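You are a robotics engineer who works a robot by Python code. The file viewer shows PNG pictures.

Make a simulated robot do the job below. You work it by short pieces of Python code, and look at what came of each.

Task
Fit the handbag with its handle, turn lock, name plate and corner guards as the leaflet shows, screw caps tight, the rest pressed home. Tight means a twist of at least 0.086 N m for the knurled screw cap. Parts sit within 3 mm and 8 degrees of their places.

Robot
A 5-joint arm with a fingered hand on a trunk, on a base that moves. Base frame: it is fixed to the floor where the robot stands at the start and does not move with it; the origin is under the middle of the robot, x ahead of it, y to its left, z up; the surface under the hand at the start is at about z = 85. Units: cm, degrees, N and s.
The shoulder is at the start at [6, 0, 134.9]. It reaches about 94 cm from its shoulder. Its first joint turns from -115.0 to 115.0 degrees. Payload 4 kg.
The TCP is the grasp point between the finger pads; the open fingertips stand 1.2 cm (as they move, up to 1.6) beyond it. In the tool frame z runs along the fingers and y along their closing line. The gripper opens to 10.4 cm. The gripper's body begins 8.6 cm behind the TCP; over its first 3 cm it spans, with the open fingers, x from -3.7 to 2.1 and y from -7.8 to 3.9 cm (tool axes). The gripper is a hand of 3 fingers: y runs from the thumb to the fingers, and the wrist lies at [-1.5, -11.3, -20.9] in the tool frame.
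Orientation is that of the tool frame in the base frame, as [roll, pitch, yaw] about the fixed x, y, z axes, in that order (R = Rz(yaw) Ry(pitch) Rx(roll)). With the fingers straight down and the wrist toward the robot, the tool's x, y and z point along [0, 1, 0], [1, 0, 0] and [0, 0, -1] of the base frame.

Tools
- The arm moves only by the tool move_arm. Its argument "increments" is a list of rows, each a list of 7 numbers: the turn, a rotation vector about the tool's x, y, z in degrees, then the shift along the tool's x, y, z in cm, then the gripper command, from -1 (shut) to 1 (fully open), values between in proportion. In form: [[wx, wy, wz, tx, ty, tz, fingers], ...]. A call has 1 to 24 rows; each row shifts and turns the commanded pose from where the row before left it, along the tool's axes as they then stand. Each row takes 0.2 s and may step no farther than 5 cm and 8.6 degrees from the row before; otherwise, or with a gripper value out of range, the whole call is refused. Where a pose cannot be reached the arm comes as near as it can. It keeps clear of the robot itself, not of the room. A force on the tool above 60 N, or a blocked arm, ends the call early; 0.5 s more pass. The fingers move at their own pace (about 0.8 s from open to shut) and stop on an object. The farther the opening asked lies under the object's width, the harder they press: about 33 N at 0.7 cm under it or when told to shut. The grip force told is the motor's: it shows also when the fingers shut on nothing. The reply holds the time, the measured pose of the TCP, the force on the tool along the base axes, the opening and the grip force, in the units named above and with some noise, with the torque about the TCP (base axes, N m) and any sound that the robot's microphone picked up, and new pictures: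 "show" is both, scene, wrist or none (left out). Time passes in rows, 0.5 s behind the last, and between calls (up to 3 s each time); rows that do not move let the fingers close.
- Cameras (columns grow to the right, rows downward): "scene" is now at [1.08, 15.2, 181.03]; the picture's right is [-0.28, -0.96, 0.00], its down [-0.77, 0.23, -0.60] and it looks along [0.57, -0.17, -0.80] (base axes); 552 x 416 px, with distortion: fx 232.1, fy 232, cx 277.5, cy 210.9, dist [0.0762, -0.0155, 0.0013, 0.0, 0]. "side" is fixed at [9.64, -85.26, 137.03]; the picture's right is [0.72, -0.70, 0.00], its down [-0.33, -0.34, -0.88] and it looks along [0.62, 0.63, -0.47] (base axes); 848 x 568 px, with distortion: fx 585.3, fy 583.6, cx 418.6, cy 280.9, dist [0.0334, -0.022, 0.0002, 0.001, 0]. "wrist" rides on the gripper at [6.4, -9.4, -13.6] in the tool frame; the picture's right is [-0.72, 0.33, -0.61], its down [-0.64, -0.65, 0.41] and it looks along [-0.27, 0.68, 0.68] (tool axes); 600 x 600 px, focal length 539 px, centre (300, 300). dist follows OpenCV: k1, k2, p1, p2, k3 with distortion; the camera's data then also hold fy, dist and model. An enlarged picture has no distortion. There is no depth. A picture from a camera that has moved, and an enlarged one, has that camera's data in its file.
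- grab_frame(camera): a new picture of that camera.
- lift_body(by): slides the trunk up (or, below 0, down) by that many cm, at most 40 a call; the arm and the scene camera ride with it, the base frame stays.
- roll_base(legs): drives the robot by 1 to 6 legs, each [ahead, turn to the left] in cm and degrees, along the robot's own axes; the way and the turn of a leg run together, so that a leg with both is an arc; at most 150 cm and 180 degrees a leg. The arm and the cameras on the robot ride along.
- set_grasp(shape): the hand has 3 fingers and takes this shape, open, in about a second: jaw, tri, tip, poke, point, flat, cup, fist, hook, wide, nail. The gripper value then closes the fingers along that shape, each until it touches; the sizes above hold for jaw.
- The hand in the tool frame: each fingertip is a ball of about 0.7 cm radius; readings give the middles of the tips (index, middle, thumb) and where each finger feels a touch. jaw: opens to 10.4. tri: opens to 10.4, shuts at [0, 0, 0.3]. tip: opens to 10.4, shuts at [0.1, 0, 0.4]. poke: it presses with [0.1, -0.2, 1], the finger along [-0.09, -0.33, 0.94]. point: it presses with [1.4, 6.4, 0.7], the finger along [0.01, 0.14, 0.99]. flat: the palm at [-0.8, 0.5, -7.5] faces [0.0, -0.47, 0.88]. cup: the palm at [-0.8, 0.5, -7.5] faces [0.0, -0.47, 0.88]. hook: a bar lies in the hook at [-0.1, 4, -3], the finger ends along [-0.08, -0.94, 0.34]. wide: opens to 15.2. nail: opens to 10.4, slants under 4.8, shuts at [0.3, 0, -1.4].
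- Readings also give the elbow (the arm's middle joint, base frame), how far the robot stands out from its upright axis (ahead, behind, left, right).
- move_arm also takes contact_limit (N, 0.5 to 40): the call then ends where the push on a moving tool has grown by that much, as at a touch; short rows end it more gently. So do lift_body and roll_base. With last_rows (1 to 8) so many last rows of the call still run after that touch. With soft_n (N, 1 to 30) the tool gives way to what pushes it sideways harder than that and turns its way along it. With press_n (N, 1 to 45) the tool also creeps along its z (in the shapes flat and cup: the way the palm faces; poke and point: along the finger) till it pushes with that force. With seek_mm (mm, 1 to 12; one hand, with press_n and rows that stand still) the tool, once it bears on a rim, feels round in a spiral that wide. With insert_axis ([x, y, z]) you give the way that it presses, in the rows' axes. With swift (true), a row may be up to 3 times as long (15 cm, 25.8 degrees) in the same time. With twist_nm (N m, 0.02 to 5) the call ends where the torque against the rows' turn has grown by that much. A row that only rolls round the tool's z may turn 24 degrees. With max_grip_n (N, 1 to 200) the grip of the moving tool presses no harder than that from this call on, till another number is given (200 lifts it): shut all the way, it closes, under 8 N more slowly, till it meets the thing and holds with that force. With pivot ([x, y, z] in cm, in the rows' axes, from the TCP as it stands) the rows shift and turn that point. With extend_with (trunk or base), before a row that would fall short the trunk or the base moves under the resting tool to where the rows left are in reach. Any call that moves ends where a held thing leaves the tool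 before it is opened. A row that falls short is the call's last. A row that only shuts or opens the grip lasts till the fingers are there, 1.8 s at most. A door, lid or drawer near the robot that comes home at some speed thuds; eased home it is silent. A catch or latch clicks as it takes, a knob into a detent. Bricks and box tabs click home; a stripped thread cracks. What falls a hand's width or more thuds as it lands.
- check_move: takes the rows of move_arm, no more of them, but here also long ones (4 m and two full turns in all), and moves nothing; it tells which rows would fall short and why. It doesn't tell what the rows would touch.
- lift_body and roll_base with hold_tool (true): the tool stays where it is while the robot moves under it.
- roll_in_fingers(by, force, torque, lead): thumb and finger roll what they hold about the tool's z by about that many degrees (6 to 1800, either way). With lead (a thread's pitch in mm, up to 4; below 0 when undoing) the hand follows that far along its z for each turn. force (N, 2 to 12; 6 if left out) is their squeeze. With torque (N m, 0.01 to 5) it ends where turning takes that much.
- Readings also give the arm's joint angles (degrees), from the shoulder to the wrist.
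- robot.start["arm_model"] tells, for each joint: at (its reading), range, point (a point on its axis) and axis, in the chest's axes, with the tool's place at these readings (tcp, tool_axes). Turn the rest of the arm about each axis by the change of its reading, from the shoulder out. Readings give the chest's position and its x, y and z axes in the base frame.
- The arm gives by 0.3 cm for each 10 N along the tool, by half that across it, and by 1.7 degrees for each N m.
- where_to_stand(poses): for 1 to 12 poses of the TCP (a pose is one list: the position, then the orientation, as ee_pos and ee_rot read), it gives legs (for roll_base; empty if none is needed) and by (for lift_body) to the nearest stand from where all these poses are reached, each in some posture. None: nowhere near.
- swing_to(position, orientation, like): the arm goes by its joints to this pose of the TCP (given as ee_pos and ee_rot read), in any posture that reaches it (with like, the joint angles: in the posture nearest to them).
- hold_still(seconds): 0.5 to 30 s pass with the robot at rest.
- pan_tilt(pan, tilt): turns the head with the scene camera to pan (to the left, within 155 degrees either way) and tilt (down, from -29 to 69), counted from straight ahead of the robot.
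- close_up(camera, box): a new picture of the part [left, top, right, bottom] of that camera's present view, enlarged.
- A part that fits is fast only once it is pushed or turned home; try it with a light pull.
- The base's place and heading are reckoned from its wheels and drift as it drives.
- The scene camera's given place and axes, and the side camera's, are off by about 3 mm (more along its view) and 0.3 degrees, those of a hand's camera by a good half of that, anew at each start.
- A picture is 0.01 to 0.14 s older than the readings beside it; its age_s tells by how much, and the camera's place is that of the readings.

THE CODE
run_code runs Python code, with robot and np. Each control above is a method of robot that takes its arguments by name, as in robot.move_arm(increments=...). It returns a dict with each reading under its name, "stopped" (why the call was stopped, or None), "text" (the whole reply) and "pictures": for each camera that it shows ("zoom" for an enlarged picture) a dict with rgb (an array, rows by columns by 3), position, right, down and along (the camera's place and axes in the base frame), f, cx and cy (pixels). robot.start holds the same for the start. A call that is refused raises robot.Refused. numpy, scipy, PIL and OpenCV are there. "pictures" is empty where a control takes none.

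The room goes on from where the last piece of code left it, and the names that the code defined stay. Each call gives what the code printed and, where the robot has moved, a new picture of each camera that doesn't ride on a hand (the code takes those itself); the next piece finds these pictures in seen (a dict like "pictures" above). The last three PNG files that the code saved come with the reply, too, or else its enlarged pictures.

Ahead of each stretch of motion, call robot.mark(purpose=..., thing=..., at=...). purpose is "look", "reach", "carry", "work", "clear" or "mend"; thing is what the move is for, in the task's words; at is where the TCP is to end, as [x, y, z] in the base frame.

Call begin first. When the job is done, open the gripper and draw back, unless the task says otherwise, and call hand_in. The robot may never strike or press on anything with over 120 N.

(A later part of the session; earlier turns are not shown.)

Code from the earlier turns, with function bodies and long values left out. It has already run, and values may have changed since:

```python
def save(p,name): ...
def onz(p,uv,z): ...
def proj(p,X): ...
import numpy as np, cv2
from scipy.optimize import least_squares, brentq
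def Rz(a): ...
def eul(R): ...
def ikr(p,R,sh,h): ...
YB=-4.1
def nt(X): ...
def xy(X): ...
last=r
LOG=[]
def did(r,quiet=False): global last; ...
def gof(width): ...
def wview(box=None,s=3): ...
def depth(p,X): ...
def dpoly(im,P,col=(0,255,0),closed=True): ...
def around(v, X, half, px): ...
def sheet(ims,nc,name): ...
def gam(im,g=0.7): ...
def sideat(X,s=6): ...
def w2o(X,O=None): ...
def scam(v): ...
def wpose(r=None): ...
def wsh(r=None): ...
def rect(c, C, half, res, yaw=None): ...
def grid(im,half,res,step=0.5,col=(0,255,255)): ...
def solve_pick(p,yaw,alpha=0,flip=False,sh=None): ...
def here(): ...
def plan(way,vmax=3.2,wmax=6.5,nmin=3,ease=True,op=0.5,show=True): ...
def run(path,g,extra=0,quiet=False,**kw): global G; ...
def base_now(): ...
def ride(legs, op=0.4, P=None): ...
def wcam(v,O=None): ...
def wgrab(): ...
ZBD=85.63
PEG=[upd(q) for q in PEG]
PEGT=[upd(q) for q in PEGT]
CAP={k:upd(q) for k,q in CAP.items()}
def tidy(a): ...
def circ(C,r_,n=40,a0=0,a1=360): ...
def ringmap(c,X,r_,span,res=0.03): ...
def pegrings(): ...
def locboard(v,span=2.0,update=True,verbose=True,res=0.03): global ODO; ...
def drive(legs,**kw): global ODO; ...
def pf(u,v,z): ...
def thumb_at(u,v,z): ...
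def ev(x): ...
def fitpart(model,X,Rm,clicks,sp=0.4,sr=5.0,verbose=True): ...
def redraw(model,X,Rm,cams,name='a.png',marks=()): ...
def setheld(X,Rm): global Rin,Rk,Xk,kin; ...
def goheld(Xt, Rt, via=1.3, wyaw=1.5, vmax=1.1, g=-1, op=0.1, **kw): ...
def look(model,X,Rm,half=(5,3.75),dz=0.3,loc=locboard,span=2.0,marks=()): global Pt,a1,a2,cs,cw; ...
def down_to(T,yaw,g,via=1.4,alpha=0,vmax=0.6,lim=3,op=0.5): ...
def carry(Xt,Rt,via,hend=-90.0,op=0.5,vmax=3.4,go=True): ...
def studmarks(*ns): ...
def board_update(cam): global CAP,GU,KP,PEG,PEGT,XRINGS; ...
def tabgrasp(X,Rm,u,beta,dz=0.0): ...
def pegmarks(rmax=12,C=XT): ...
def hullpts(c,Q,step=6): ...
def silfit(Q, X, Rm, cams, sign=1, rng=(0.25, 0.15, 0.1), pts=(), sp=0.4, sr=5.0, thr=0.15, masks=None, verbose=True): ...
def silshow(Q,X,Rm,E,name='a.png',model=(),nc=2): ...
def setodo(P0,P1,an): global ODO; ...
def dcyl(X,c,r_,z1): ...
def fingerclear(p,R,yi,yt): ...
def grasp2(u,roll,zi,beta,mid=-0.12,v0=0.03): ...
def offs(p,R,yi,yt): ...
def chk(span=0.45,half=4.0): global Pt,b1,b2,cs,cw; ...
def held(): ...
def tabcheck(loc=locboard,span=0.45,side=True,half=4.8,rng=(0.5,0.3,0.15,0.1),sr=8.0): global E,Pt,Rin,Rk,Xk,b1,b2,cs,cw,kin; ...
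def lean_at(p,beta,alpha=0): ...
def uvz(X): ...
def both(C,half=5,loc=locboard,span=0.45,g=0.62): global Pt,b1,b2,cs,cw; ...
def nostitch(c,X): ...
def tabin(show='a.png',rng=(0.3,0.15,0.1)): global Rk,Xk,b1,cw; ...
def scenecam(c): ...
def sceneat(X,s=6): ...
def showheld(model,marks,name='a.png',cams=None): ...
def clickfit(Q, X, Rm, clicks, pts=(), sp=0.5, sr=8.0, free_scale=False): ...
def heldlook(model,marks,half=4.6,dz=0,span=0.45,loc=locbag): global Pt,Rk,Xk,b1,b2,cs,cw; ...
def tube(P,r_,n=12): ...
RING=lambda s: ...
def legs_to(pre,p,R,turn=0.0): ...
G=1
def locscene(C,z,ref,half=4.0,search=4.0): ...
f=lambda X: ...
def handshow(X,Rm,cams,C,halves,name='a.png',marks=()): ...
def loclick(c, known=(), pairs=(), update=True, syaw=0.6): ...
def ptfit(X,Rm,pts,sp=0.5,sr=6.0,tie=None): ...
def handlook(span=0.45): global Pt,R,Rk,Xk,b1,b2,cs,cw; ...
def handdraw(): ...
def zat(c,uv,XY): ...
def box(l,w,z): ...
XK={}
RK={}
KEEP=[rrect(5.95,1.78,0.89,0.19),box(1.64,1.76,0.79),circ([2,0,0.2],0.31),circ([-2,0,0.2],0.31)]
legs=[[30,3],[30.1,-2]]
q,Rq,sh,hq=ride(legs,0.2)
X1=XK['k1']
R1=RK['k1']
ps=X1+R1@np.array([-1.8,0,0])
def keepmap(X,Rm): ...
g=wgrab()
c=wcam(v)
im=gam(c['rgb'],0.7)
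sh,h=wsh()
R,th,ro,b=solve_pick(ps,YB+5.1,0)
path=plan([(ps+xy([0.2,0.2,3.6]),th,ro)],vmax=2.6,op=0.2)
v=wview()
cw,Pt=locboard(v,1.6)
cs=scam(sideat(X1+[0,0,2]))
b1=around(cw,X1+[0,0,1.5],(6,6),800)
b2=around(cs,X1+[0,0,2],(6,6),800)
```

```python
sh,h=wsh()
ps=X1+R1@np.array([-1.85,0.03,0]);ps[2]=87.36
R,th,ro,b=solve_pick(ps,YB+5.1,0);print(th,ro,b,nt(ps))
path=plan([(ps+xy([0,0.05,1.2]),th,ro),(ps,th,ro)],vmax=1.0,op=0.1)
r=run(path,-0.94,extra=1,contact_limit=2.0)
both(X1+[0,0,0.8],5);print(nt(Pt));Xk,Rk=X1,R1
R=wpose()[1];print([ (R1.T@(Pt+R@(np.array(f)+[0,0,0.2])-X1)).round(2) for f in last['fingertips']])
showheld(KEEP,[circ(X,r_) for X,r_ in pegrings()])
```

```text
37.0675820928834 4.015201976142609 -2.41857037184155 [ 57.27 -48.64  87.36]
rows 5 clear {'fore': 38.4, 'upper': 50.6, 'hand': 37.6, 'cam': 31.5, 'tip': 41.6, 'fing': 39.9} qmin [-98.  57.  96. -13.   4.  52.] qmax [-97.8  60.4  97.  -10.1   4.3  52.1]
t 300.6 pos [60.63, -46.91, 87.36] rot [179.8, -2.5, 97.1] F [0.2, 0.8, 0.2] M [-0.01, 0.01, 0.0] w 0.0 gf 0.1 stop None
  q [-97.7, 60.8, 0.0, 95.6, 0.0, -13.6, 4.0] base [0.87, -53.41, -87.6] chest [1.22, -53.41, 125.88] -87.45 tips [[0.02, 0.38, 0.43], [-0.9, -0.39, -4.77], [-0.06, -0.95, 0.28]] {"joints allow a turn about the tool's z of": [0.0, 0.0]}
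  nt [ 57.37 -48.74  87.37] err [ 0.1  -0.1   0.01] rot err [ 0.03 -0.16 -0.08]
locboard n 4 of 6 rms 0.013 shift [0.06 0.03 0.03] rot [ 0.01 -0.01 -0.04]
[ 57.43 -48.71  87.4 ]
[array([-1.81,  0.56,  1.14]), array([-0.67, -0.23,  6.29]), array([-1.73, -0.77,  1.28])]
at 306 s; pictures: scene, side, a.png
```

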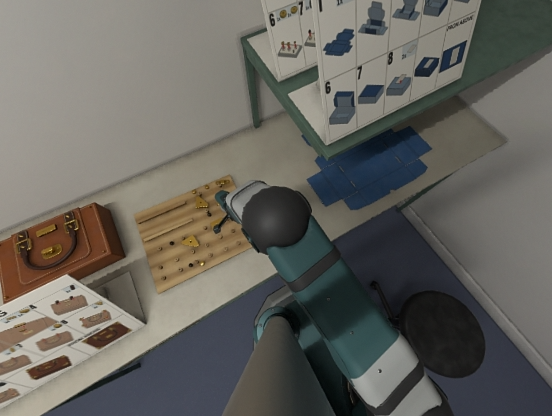

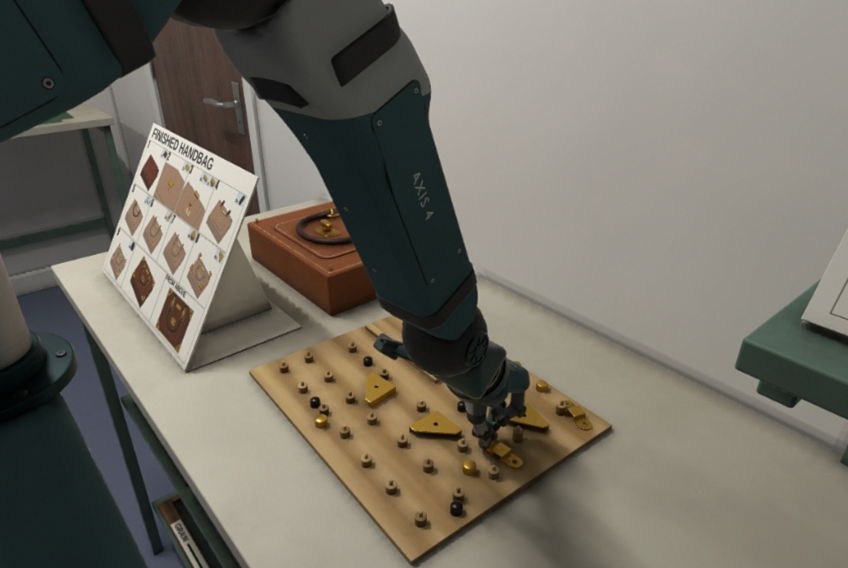

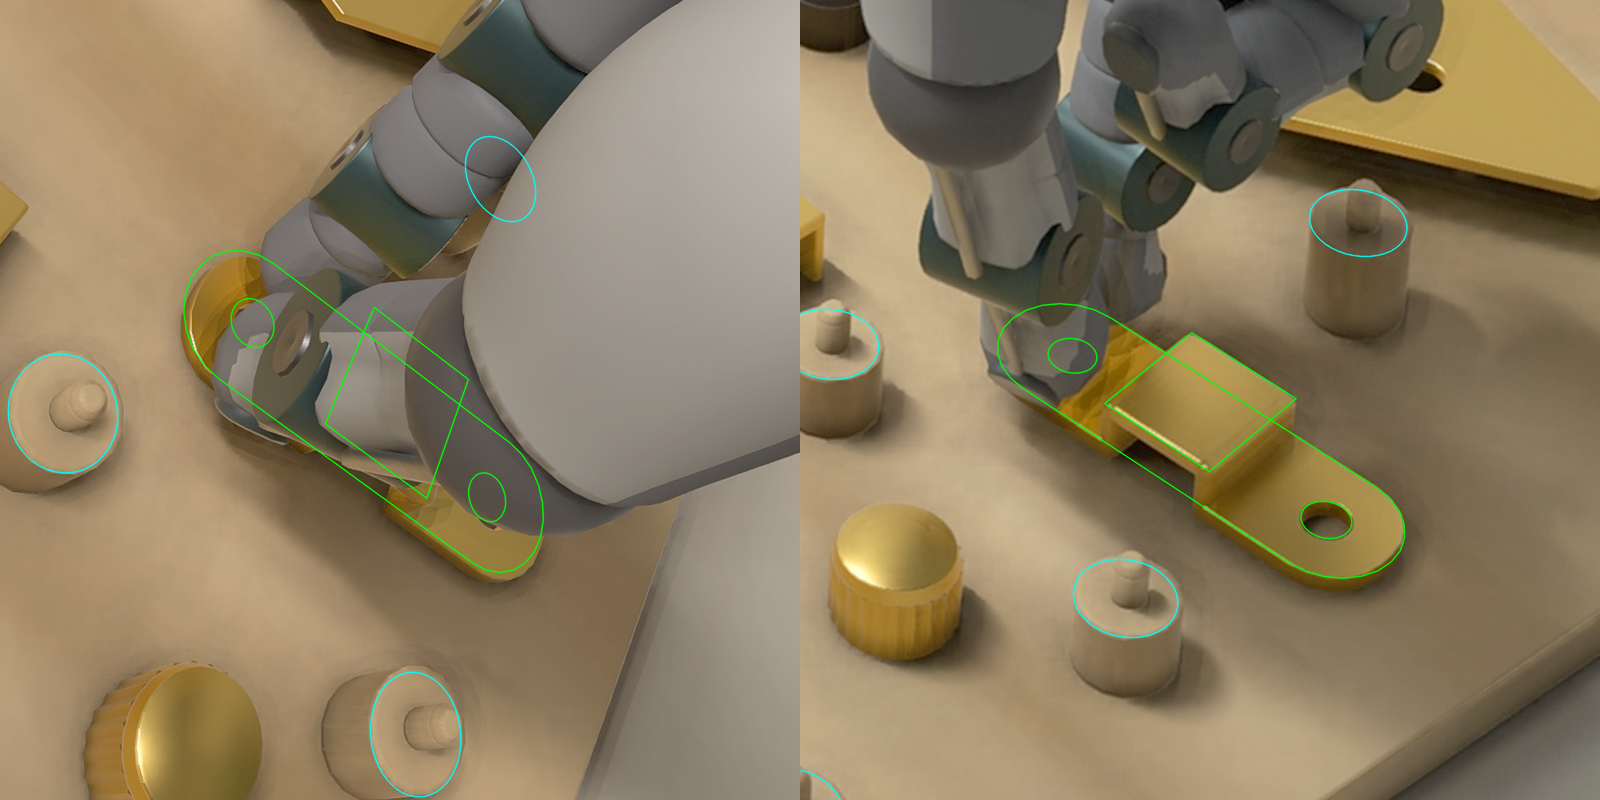

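```python
sh,h=wsh();off=Pt-wpose()[0]
way=[]
for u in (0.0,0.5,1.0):
    Xc=X1+(xy([58.0,-55.15,ZBD])-X1)*u;yw=YB-84.9-17.5*u
    p=Xc+Rz(yw)@np.array([-1.38+0.12*u,0.2,0]);p[2]=87.33+0.03*u;p=p-off
    R,th,ro,b=solve_pick(p,yw+90,0);print(nt(p),th,ro,b);way.append((p,th,ro))
robot.mark(purpose='work',thing='first keeper (slide it clear of the pegs)',at=[round(float(x),1) for x in w2o(way[-1][0])])
path=plan(way,vmax=0.6,wmax=3,op=0.1)
r=run(path,-0.94,extra=1,contact_limit=3.0)
K1p=xy([58.0,-55.15,ZBD]);both(K1p+[0,0,0.8],5);print(nt(Pt));Xk,Rk=K1p,Rz(YB-102.4)
showheld(KEEP,[circ(X,r_) for X,r_ in pegrings()])
```

```text
[ 57.43 -49.12  87.3 ] 37.05046433347295 3.471203075989609 -2.090290475062169
[ 57.93 -51.54  87.32] 37.513639928181576 11.019128993328506 -6.683606310614966
[ 58.41 -53.99  87.33] 38.499315131224925 18.67178868608802 -11.495257119314589
rows 11 clear {'fore': 38.7, 'upper': 50.7, 'hand': 38.3, 'cam': 32.1, 'tip': 42.7, 'fing': 40.8} qmin [-98.  61.  96. -16.   4.  52.] qmax [-91.9  61.   96.5 -13.2  18.7  52.2]
t 309.1 pos [61.89, -52.06, 87.45] rot [179.7, -11.3, 80.1] F [0.1, -0.4, 1.3] M [-0.02, 0.01, 0.0] w 0.0 gf 0.0 stop None
  q [-91.9, 61.2, 0.0, 96.4, 0.0, -16.2, 18.2] base [0.87, -53.41, -87.6] chest [1.21, -53.4, 125.88] -87.44 tips [[0.13, 0.52, 0.37], [-0.9, -0.39, -4.77], [-0.06, -0.95, 0.28]] {'touch': [[-0.3, 0.19, 0.62], None, [-0.12, -0.94, 0.87]], "joints allow a turn about the tool's z of": [0.0, 0.0]}
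  nt [ 58.44 -53.97  87.43] err [0.03 0.02 0.1 ] rot err [-0.29 -0.15  0.37]
locboard n 4 of 4 rms 0.015 shift [-0.03 -0.06 -0.02] rot [ 0.    0.   -0.09]
[ 58.41 -54.03  87.41]
at 309 s; pictures: scene, side, a.png
```

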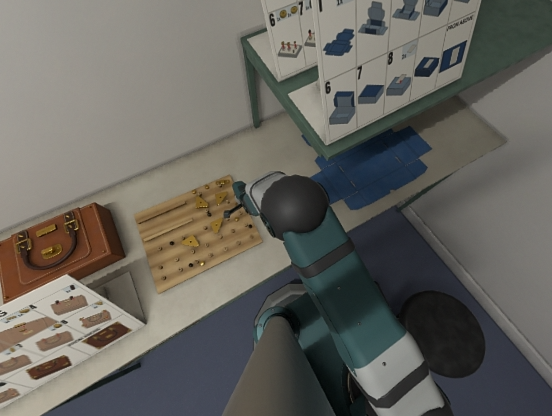

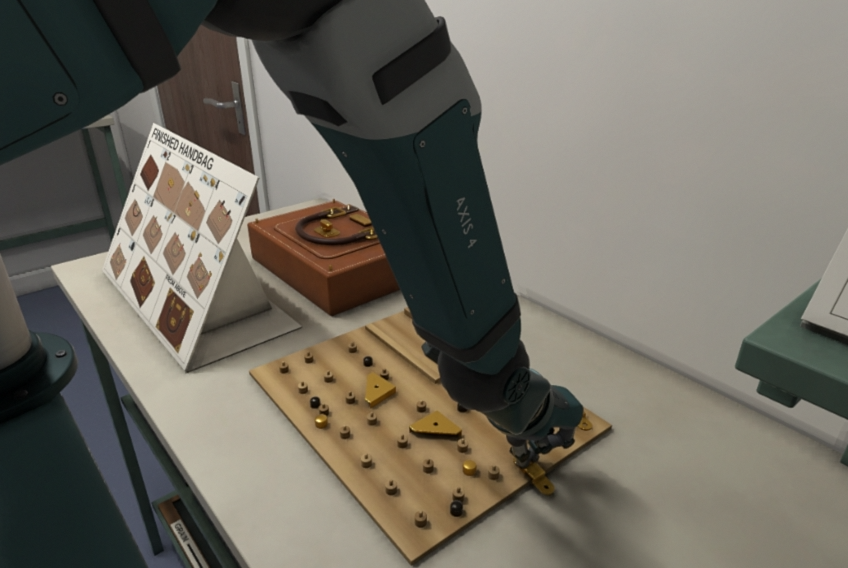

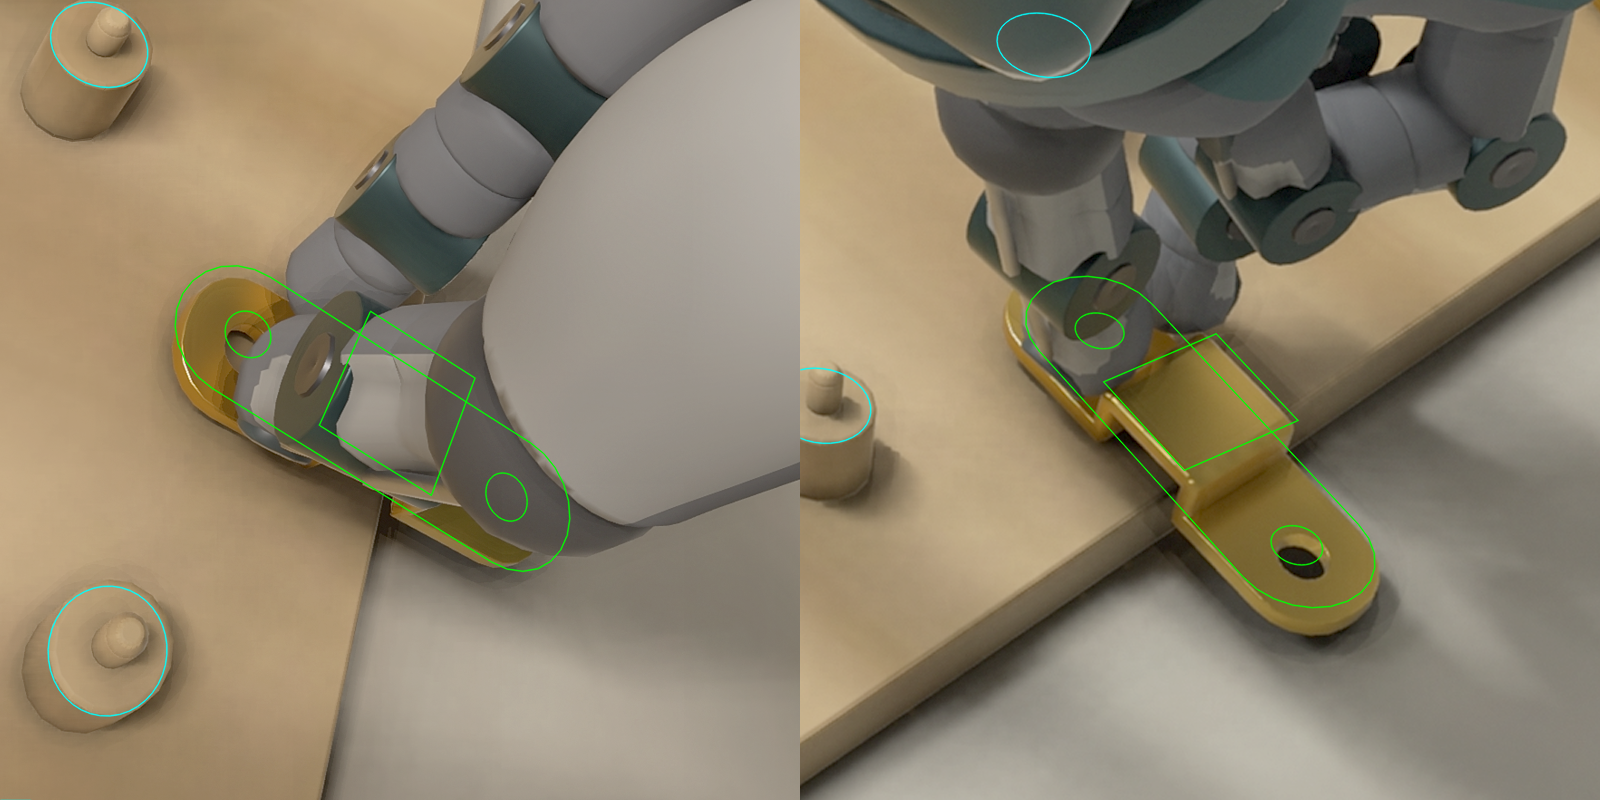

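```python
C=xy([57.5,-55,ZBD])
sheet([grid(gam(rect(cw,C,(5,5),0.0125)),(5,5),0.0125,1.0),grid(gam(rect(cs,C,(5,5),0.0125)),(5,5),0.0125,1.0)],2,'b.png')
# edge points
for c,uvs in ((b1,[(378,535),(322,798),(478,40)]),(b2,[(2,730),(365,490),(798,213)])):
    print([nt(onz(c,uv,ZBD)).round(2) for uv in uvs])
Xf,Rf=ptfit(K1p,Rz(YB-102.4),[(b2,(2,0,0.19),(501,556)),(b2,(0.82,-0.89,0.8),(384,488)),(b2,(-0.82,-0.89,0.8),(296,398)),(b2,(-0.82,0.89,0.8),(410,338)),(b2,(0.82,0.89,0.8),(493,425)),(b1,(-2,0,0.19),(241,337))],tie=((-2,0,0),xy([58.3,-53.25,ZBD]),np.array([1,1,0.03])))
keepmap(Xf,Rf)
```

```text
[array([ 56.6 , -55.5 ,  85.63]), array([ 53.59, -55.35,  85.63]), array([ 64.86, -55.81,  85.63])]
[array([ 51.01, -55.05,  85.63]), array([ 57.17, -55.38,  85.63]), array([ 65.27, -55.93,  85.63])]
ptfit res [-0.03  0.   -0.01  0.01  0.03 -0.02 -0.01 -0.04  0.02  0.    0.01  0.03] -> at [ 58.03 -55.11  85.49] euler [  4.83   3.89 -99.42]
peg 12 [ 54.11 -52.32  87.28] [-2.23 -4.17  2.01]
peg 17 [ 60.75 -50.07  87.7 ] [-5.56  2.01  1.68]
s2 [-4.21 -6.13  1.46]
at 309 s; pictures: b.png
```

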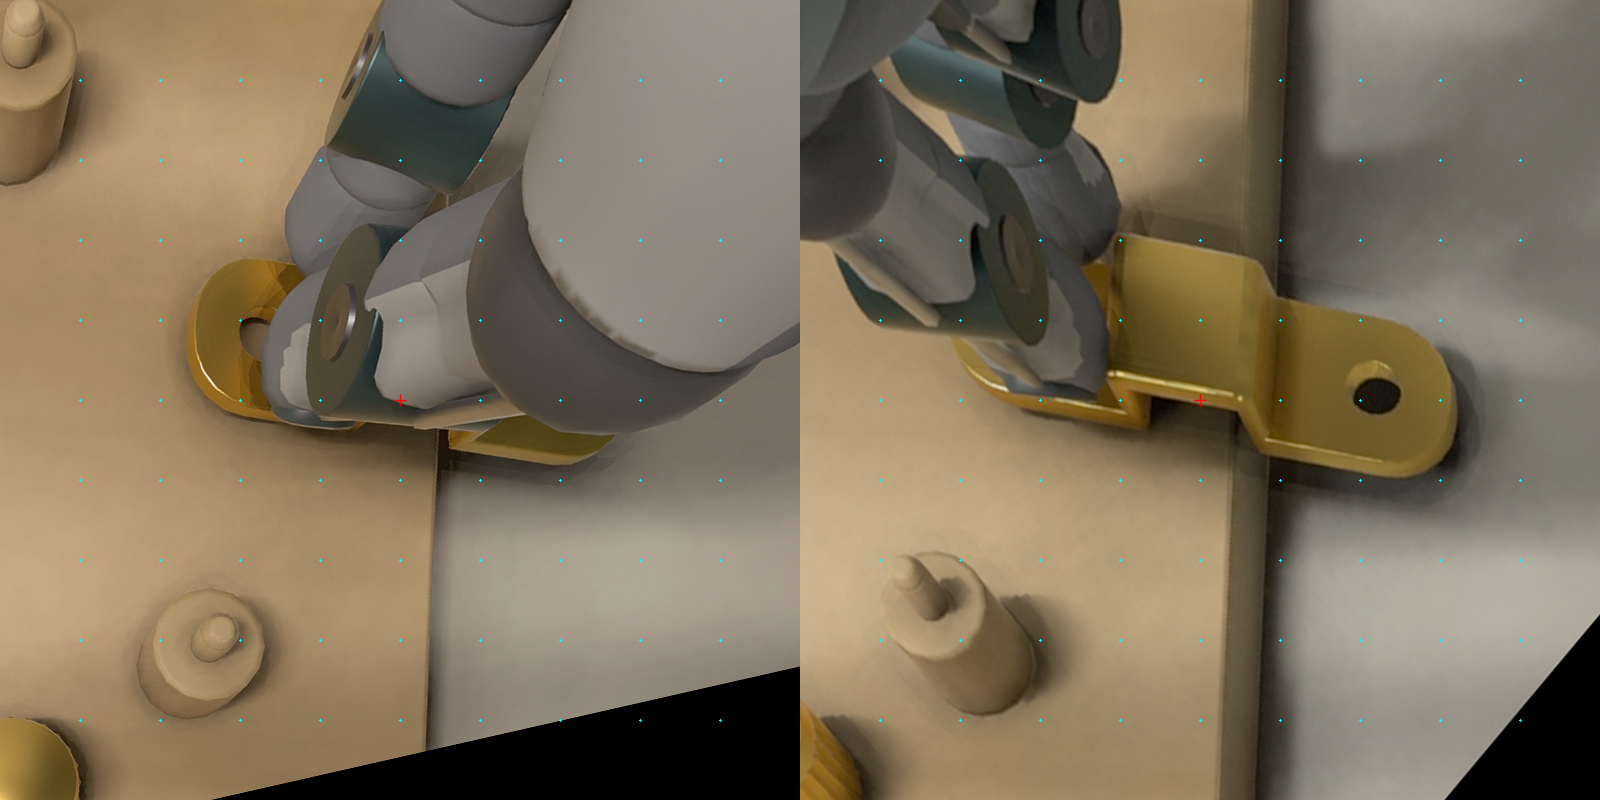

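```python
robot.mark(purpose='mend',thing='first keeper (draw it back from the board edge)',at=[round(float(x),1) for x in w2o(wpose()[0]+xy([0.1,0.6,0]))])
d=np.array([0.12,0.62,0])
p,R=wpose();dl=R.T@xy(d)/4
rows=[[0,0,0,0,0,0,G]]*2+[[0,0,0,*map(float,dl),G]]*4+[[0,0,0,0,0,0,G]]
r=did(robot.move_arm(increments=rows,press_n=2.5))
both(K1p+[0,0,0.8],5);print(nt(Pt));Xk,Rk=xy([57.9,-54.55,ZBD]),Rz(YB-99.4)
showheld(KEEP,[circ(X,r_) for X,r_ in pegrings()])
```

```text
t 311.0 pos [62.16, -51.51, 87.27] rot [179.8, -11.7, 80.2] F [-0.3, -1.3, 4.3] M [-0.04, 0.04, 0.03] w 0.15 gf 0.1 stop None
  q [-92.5, 61.7, 0.0, 95.7, 0.0, -16.4, 18.8] base [0.87, -53.41, -87.7] chest [1.19, -53.42, 125.88] -87.45 tips [[0.14, 0.94, 0.36], [-0.9, -0.39, -4.77], [-0.05, -0.87, 0.31]] {'touch': [None, None, [-0.58, -1.08, 1.13]], "joints allow a turn about the tool's z of": [0.0, 0.0]}
locboard n 5 of 5 rms 0.082 shift [-0.13 -0.06  0.  ] rot [ 0.    0.   -0.25]
[ 58.61 -53.43  87.29]
at 311 s; pictures: scene, side, a.png
```

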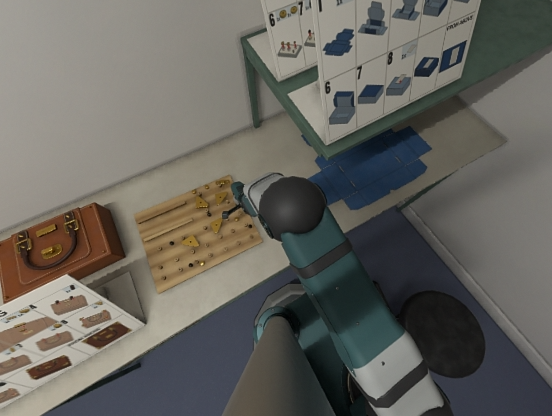

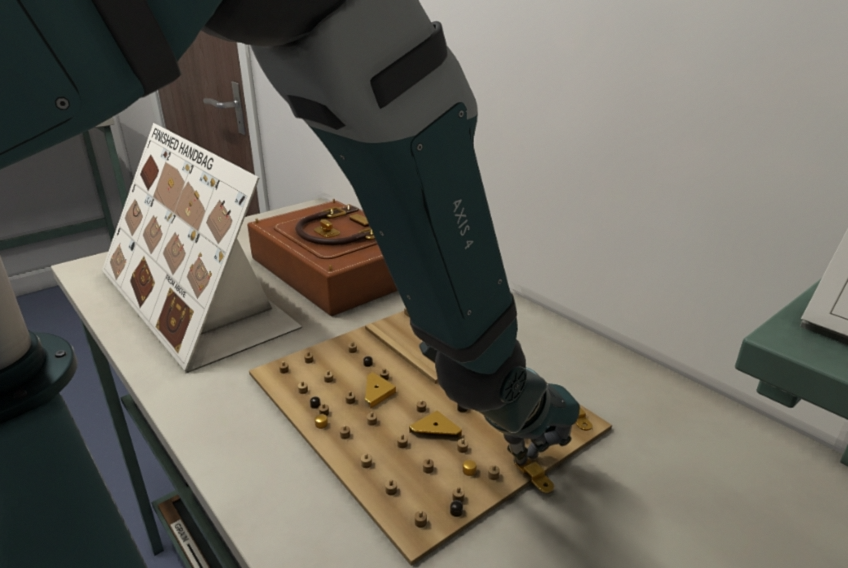

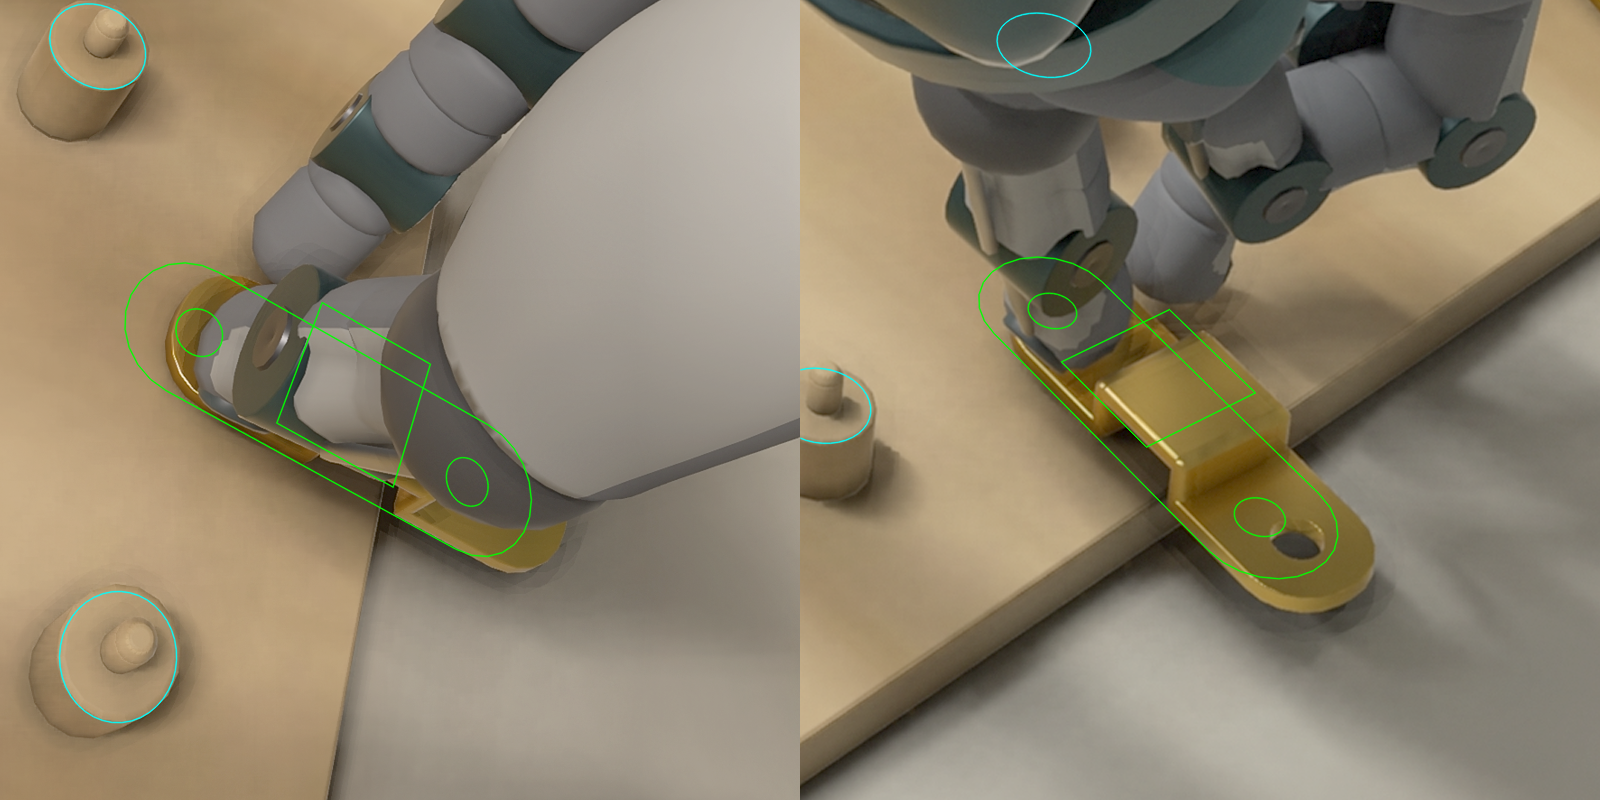

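```python
def flatfit(X,yaw,pts):
    s=least_squares(lambda x:np.concatenate([(proj(c,Rz(yaw+x[2])@np.array(q,float)+X+np.r_[x[:2],0])-uv)*depth(c,X)/c['f'] for c,q,uv in pts]),np.zeros(3),diff_step=1e-4)
    X=X+np.r_[s.x[:2],0];print('flatfit',s.fun.round(2),nt(X),round(yaw+s.x[2]-YB,1));return X,Rz(yaw+s.x[2])
Xf,Rf=flatfit(K1p,YB-99.4,[(b2,(2,0,0.19),(498,539)),(b2,(0.82,-0.89,0.8),(381,466)),(b2,(-0.82,-0.89,0.8),(297,384))])
sh,h=wsh();p0,R=wpose();off=Pt-p0;print(Rf.T@(Pt-Xf),[(Rf.T@(Pt+R@np.array(f)-Xf)).round(2) for f in last['fingertips']])
y0=eul(Rf)[2];way=[];Xe=Xf+Rz(y0-3)@np.array([3.9,0,0])
for u,dz in ((0.0,87.42),(0.5,87.38),(1.0,87.22)):
    Xc=Xf+(Xe-Xf)*u;yw=y0+(YB-107-y0)*u
    p=Xc+Rz(yw)@np.array([-1.3,0.12,0]);p[2]=dz;p=p-off
    R,th,ro,b=solve_pick(p,yw+90,0);print(nt(p),th,ro,b);way.append((p,th,ro))
robot.mark(purpose='mend',thing='first keeper (ease it onto the table)',at=[round(float(x),1) for x in w2o(way[-1][0])])
path=plan(way,vmax=0.55,wmax=3,op=0.1)
r=run(path,-0.94,extra=1,contact_limit=4.0)
K1p=np.r_[Xe[:2],85.0];both(K1p+[0,0,0.8],5);print(nt(Pt));Xk,Rk=K1p,Rz(YB-107)
showheld(KEEP,[circ(X,r_) for X,r_ in pegrings()])
```

```text
flatfit [-0.01 -0.    0.02  0.02 -0.01 -0.02] [ 57.98 -55.07  85.63] -99.1
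[-1.72  0.36  1.66] [array([-1.88,  1.31,  1.34]), array([ 0.11, -0.15,  6.14]), array([-1.77, -0.51,  1.34])]
[ 58.43 -53.75  87.42] 37.96248348362162 15.026699578544298 -9.176833855619284
[ 58.11 -55.68  87.38] 38.32401928174792 17.571616688072414 -10.789600392100981
[ 57.78 -57.61  87.22] 38.7439828725688 20.09760953752007 -12.418220815872168
rows 10 clear {'fore': 42.7, 'upper': 52.6, 'hand': 43.1, 'cam': 36.3, 'tip': 46.9, 'fing': 45.0} qmin [-92.  61.  96. -18.  15.  51.] qmax [-88.4  61.2  98.4 -14.6  20.1  52.1]
t 313.8 pos [61.3, -55.79, 86.96] rot [-179.8, -12.4, 75.1] F [-0.2, 0.2, -0.8] M [-0.01, -0.01, 0.02] w 0.15 gf 0.0 stop None
  q [-88.4, 61.0, 0.0, 98.6, 0.0, -18.3, 20.1] base [0.87, -53.41, -87.6] chest [1.22, -53.41, 125.88] -87.45 tips [[0.14, 0.94, 0.36], [-0.9, -0.39, -4.77], [-0.05, -0.87, 0.31]] {"joints allow a turn about the tool's z of": [0.0, 0.0]}
  nt [ 57.66 -57.64  86.99] err [-0.13 -0.02 -0.23] rot err [0.02 0.1  0.02]
locboard n 3 of 3 rms 0.02 shift [-0.04 -0.08  0.02] rot [ 0.01 -0.01 -0.06]
[ 57.62 -57.71  87.02]
at 314 s; pictures: scene, side, a.png
```

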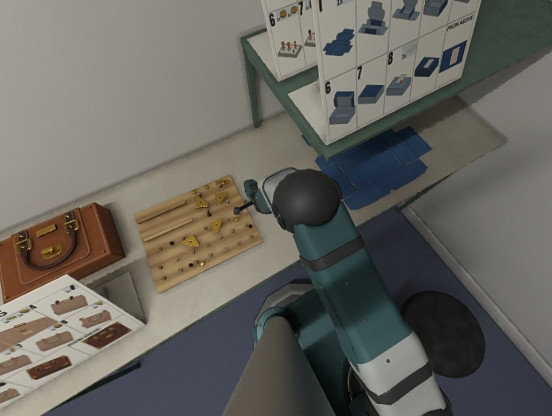

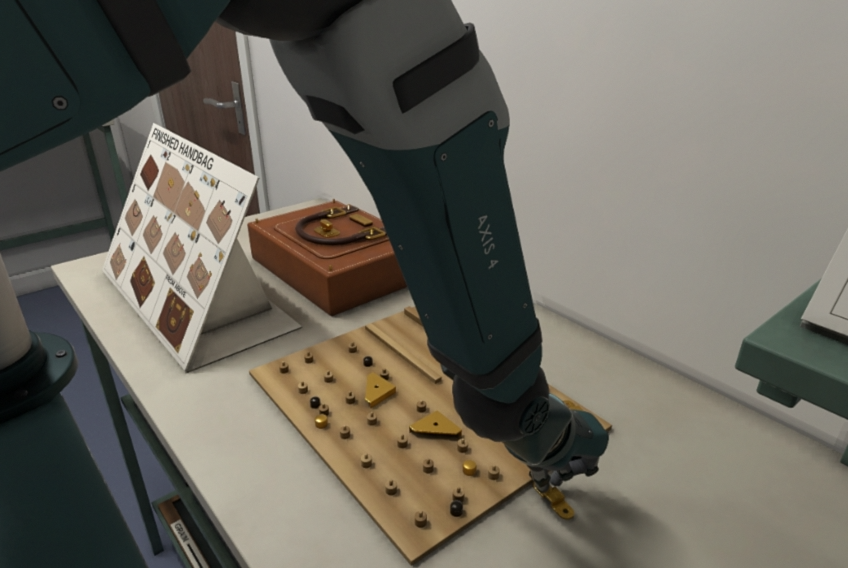

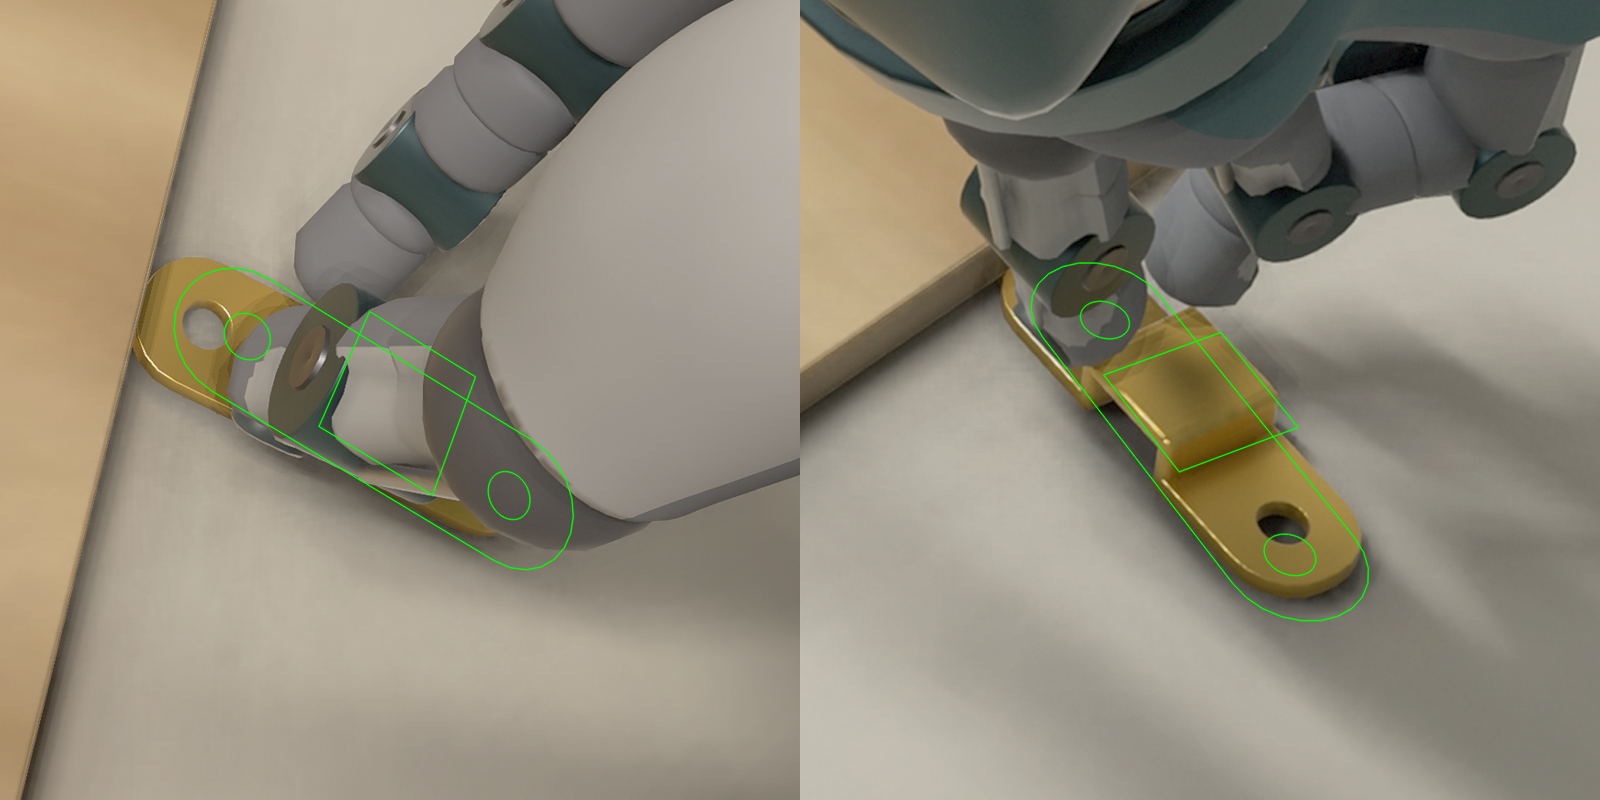

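```python
Xf,Rf=flatfit(K1p,YB-107,[(b2,(2,0,0.19),(483,521)),(b2,(0.82,-0.89,0.8),(367,442)),(b1,(-2,0,0.19),(207,325))])
yw=eul(Rf)[2];p=Xf+[0,0,3.4]
R,th,ro,b=solve_pick(p,yw+90,0);print(th,ro,b)
robot.mark(purpose='reach',thing='first keeper',at=[round(float(x),1) for x in w2o(Xf+[0,0,-0.6])])
p0=wpose()[0]
r=run(plan([(p0+xy([0.02,0.05,0.8]),*here()[1:]),(p,th,ro)],vmax=1.2,op=0.1),G,quiet=True)
r=did(robot.set_grasp(shape='nail'));G=1
both(Xf+[0,0,0.8],5);print(nt(Pt));Xk,Rk=Xf,Rf
showheld(KEEP,[])
```

```text
flatfit [-0.02 -0.04  0.01  0.01  0.03  0.01] [ 57.35 -58.42  85.  ] -101.5
37.66828225353612 12.552292746559868 -7.631546728252092
rows 3 clear {'fore': 46.0, 'upper': 54.8, 'hand': 46.6, 'cam': 39.9, 'tip': 50.2, 'fing': 48.4} qmin [-88.  58.  99. -17.  13.  51.] qmax [-88.   59.9  99.4 -15.3  20.1  50.8]
  nt [ 57.28 -58.58  88.49] err [-0.06 -0.15  0.09] rot err [ 0.1   0.12 -0.24]
t 315.6 pos [60.95, -56.77, 88.49] rot [-179.9, -7.7, 80.2] F [-0.6, -0.2, 0.5] M [-0.03, 0.01, 0.0] w 9.72 gf 0.1 stop None
  q [-88.0, 58.5, 0.0, 99.5, 0.0, -15.5, 12.8] base [0.87, -53.41, -87.6] chest [1.22, -53.41, 125.88] -87.45 tips [[-0.01, 5.7, 0.3], [-0.9, -0.39, -4.77], [-0.06, -5.72, 0.13]] {}
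locboard n 3 of 3 rms 0.016 shift [-0.01 -0.01  0.01] rot [ 0.   -0.   -0.06]
[ 57.27 -58.53  88.45]
at 321 s; pictures: scene, side, a.png
```

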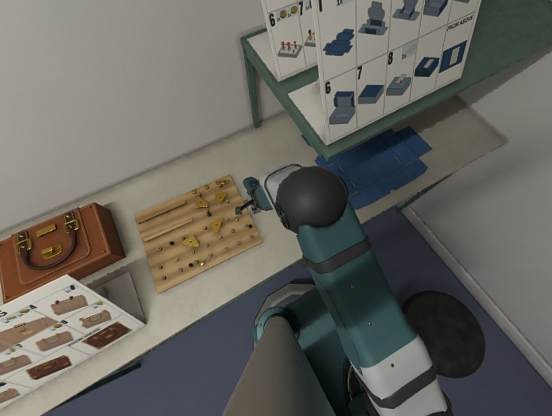

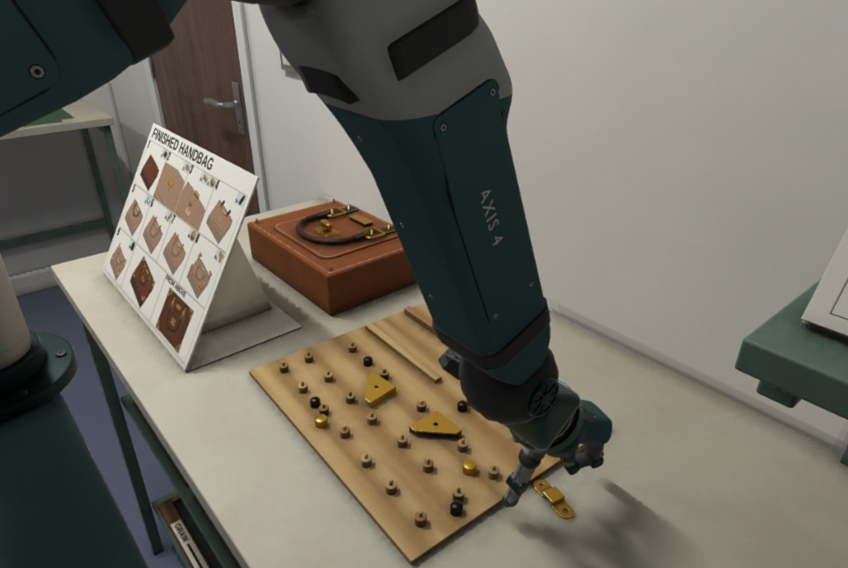

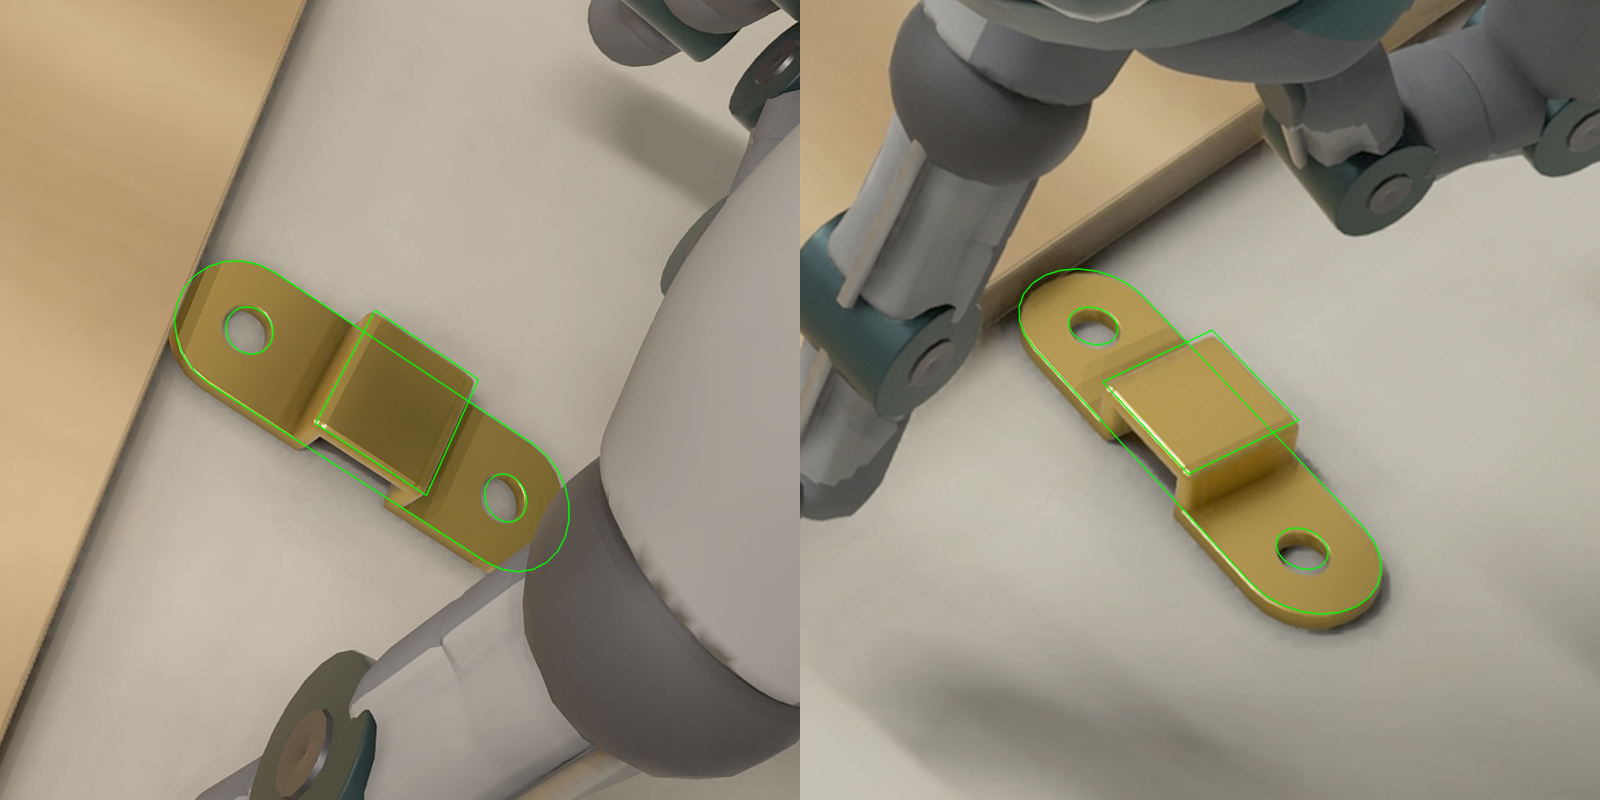

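```python
print([ (l['gripper_width'],l['fingertips']) for l in LOG if l.get('shape')=='nail'][:0])
W=[(l['gripper_width'],l['fingertips'][0],l['fingertips'][2],l.get('touch')) for l in LOG if l['fingertips'][0][2]<-0.8 and l['fingertips'][2][2]<-0.8]
for w in W[::max(1,len(W)//14)]: print(w)
off=Pt-wpose()[0]
R,th,ro,b=solve_pick(Xf,yw+90,0)
pg=Xf+[0,0,0.72]-R@np.array([0.13,0,-1.42])-off;print(nt(pg))
R,th,ro,b=solve_pick(pg,yw+90,0)
path=plan([(pg+[0,0,3.2],th,ro),(pg+[0,0,0.9],th,ro)],vmax=0.8,nmin=6,op=0.3)
r=run(path,gof(2.8),extra=1,contact_limit=2.0)
both(Xf+[0,0,0.8],4);print(nt(Pt));Xk,Rk=Xf,Rf
R=wpose()[1];print([(Rf.T@(Pt+R@np.array(f)-Xf)).round(2) for f in last['fingertips']])
showheld(KEEP,[])
```

```text
[]
(3.45, [0.22, 2.25, -1.39], [0.07, -2.66, -1.47], None)
(2.8, [0.19, 2.09, -1.37], [0.21, -2.21, -1.51], None)
(2.77, [0.19, 2.09, -1.37], [0.21, -2.21, -1.51], [[0.6, 1.59, -0.69], None, None])
(1.58, [0.26, 1.36, -1.37], [0.31, -1.73, -1.43], [[0.27, 1.0, -1.04], None, [0.12, -1.05, -1.22]])
(1.59, [0.26, 1.36, -1.37], [0.31, -1.73, -1.43], [[0.31, 0.85, -1.31], None, [0.17, -1.08, -1.19]])
(1.59, [0.26, 1.36, -1.37], [0.31, -1.73, -1.43], [[0.31, 0.85, -1.27], None, [0.31, -1.11, -1.28]])
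(1.59, [0.26, 1.36, -1.37], [0.31, -1.73, -1.43], [[0.25, 0.88, -1.31], None, [0.31, -1.04, -1.17]])
(1.59, [0.26, 1.36, -1.37], [0.31, -1.73, -1.43], [[0.32, 0.91, -1.27], None, [0.32, -1.08, -1.29]])
(1.59, [0.26, 1.36, -1.37], [0.31, -1.73, -1.43], [[0.31, 0.95, -1.3], None, [0.36, -1.12, -1.18]])
(1.59, [0.26, 1.36, -1.37], [0.31, -1.73, -1.43], [[0.29, 0.9, -1.29], None, [0.27, -1.1, -1.28]])
(1.6, [0.26, 1.36, -1.37], [0.31, -1.73, -1.43], [[0.18, 0.89, -1.29], None, [0.21, -1.1, -1.17]])
(2.74, [0.18, 2.11, -1.38], [0.23, -2.23, -1.47], None)
(0.0, [0.38, 0.46, -1.32], [0.29, -0.99, -1.47], None)
(0.0, [0.42, 0.32, -1.48], [0.2, -0.71, -1.53], None)
(4.03, [0.07, 2.64, -1.4], [0.21, -2.91, -1.51], None)
(4.11, [0.07, 2.64, -1.4], [0.07, -2.81, -1.48], [[0.52, 2.35, -0.7], None, None])
(2.42, [0.3, 1.9, -1.27], [0.19, -2.27, -1.49], [[0.04, 1.39, -0.91], None, [-0.07, -1.59, -0.89]])
(2.35, [0.3, 1.9, -1.27], [0.17, -2.15, -1.48], [[-0.08, 1.36, -0.7], None, [-0.1, -1.6, -0.73]])
(2.35, [0.3, 1.9, -1.27], [0.17, -2.15, -1.48], [[-0.08, 1.38, -0.69], None, [-0.05, -1.53, -0.69]])
(2.38, [0.25, 1.79, -1.43], [0.35, -2.19, -1.35], [[-0.25, 1.42, -0.79], None, [-0.02, -1.66, -0.71]])
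(2.43, [0.28, 1.92, -1.26], [0.21, -2.11, -1.51], [[-0.19, 1.51, -0.67], None, [-0.17, -1.45, -0.86]])
(2.34, [0.17, 1.78, -1.37], [0.26, -2.08, -1.41], [[-0.27, 1.45, -0.78], None, [-0.15, -1.58, -0.7]])
(2.31, [0.17, 1.78, -1.37], [0.26, -2.08, -1.41], [[-0.13, 1.38, -0.87], None, [-0.15, -1.63, -0.73]])
(2.36, [0.21, 1.73, -1.33], [0.22, -2.12, -1.46], [[-0.19, 1.48, -0.84], None, [-0.12, -1.59, -0.69]])
(2.38, [0.21, 1.73, -1.33], [0.22, -2.12, -1.46], [[-0.11, 1.56, -0.84], None, [-0.09, -1.74, -0.71]])
(3.62, [0.11, 2.46, -1.28], [0.11, -2.68, -1.53], [None, None, [-0.14, -4.16, -1.04]])
(3.62, [0.12, 2.61, -1.22], [0.05, -2.56, -1.48], None)
[ 57.36 -58.35  84.29]
rows 6 clear {'fore': 46.1, 'upper': 53.9, 'hand': 46.9, 'cam': 40.2, 'tip': 50.4, 'fing': 48.9} qmin [-88.  59.  97. -17.  13.  51.] qmax [-88.   63.1  99.2 -15.4  12.7  51.8]
t 324.9 pos [60.93, -56.43, 85.29] rot [-179.9, -7.8, 80.3] F [0.3, -0.1, -0.2] M [0.01, 0.0, 0.01] w 2.8 gf 0.0 stop None
  q [-88.2, 63.4, 0.0, 96.4, 0.0, -17.3, 12.9] base [0.87, -53.41, -87.6] chest [1.22, -53.41, 125.88] -87.45 tips [[0.23, 2.08, -1.37], [-0.9, -0.41, -4.83], [0.23, -2.02, -1.5]] {"joints allow a turn about the tool's z of": [0.0, 0.0]}
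  nt [ 57.33 -58.24  85.24] err [-0.03  0.11  0.06] rot err [ 0.16  0.12 -0.15]
locboard n 3 of 3 rms 0.019 shift [ 0.01 -0.08 -0.02] rot [-0.    0.01 -0.07]
[ 57.34 -58.32  85.22]
[array([-0.14,  2.05,  1.6 ]), array([ 1.44, -0.43,  4.89]), array([-0.13, -2.05,  1.74])]
at 325 s; pictures: scene, side, a.png
```

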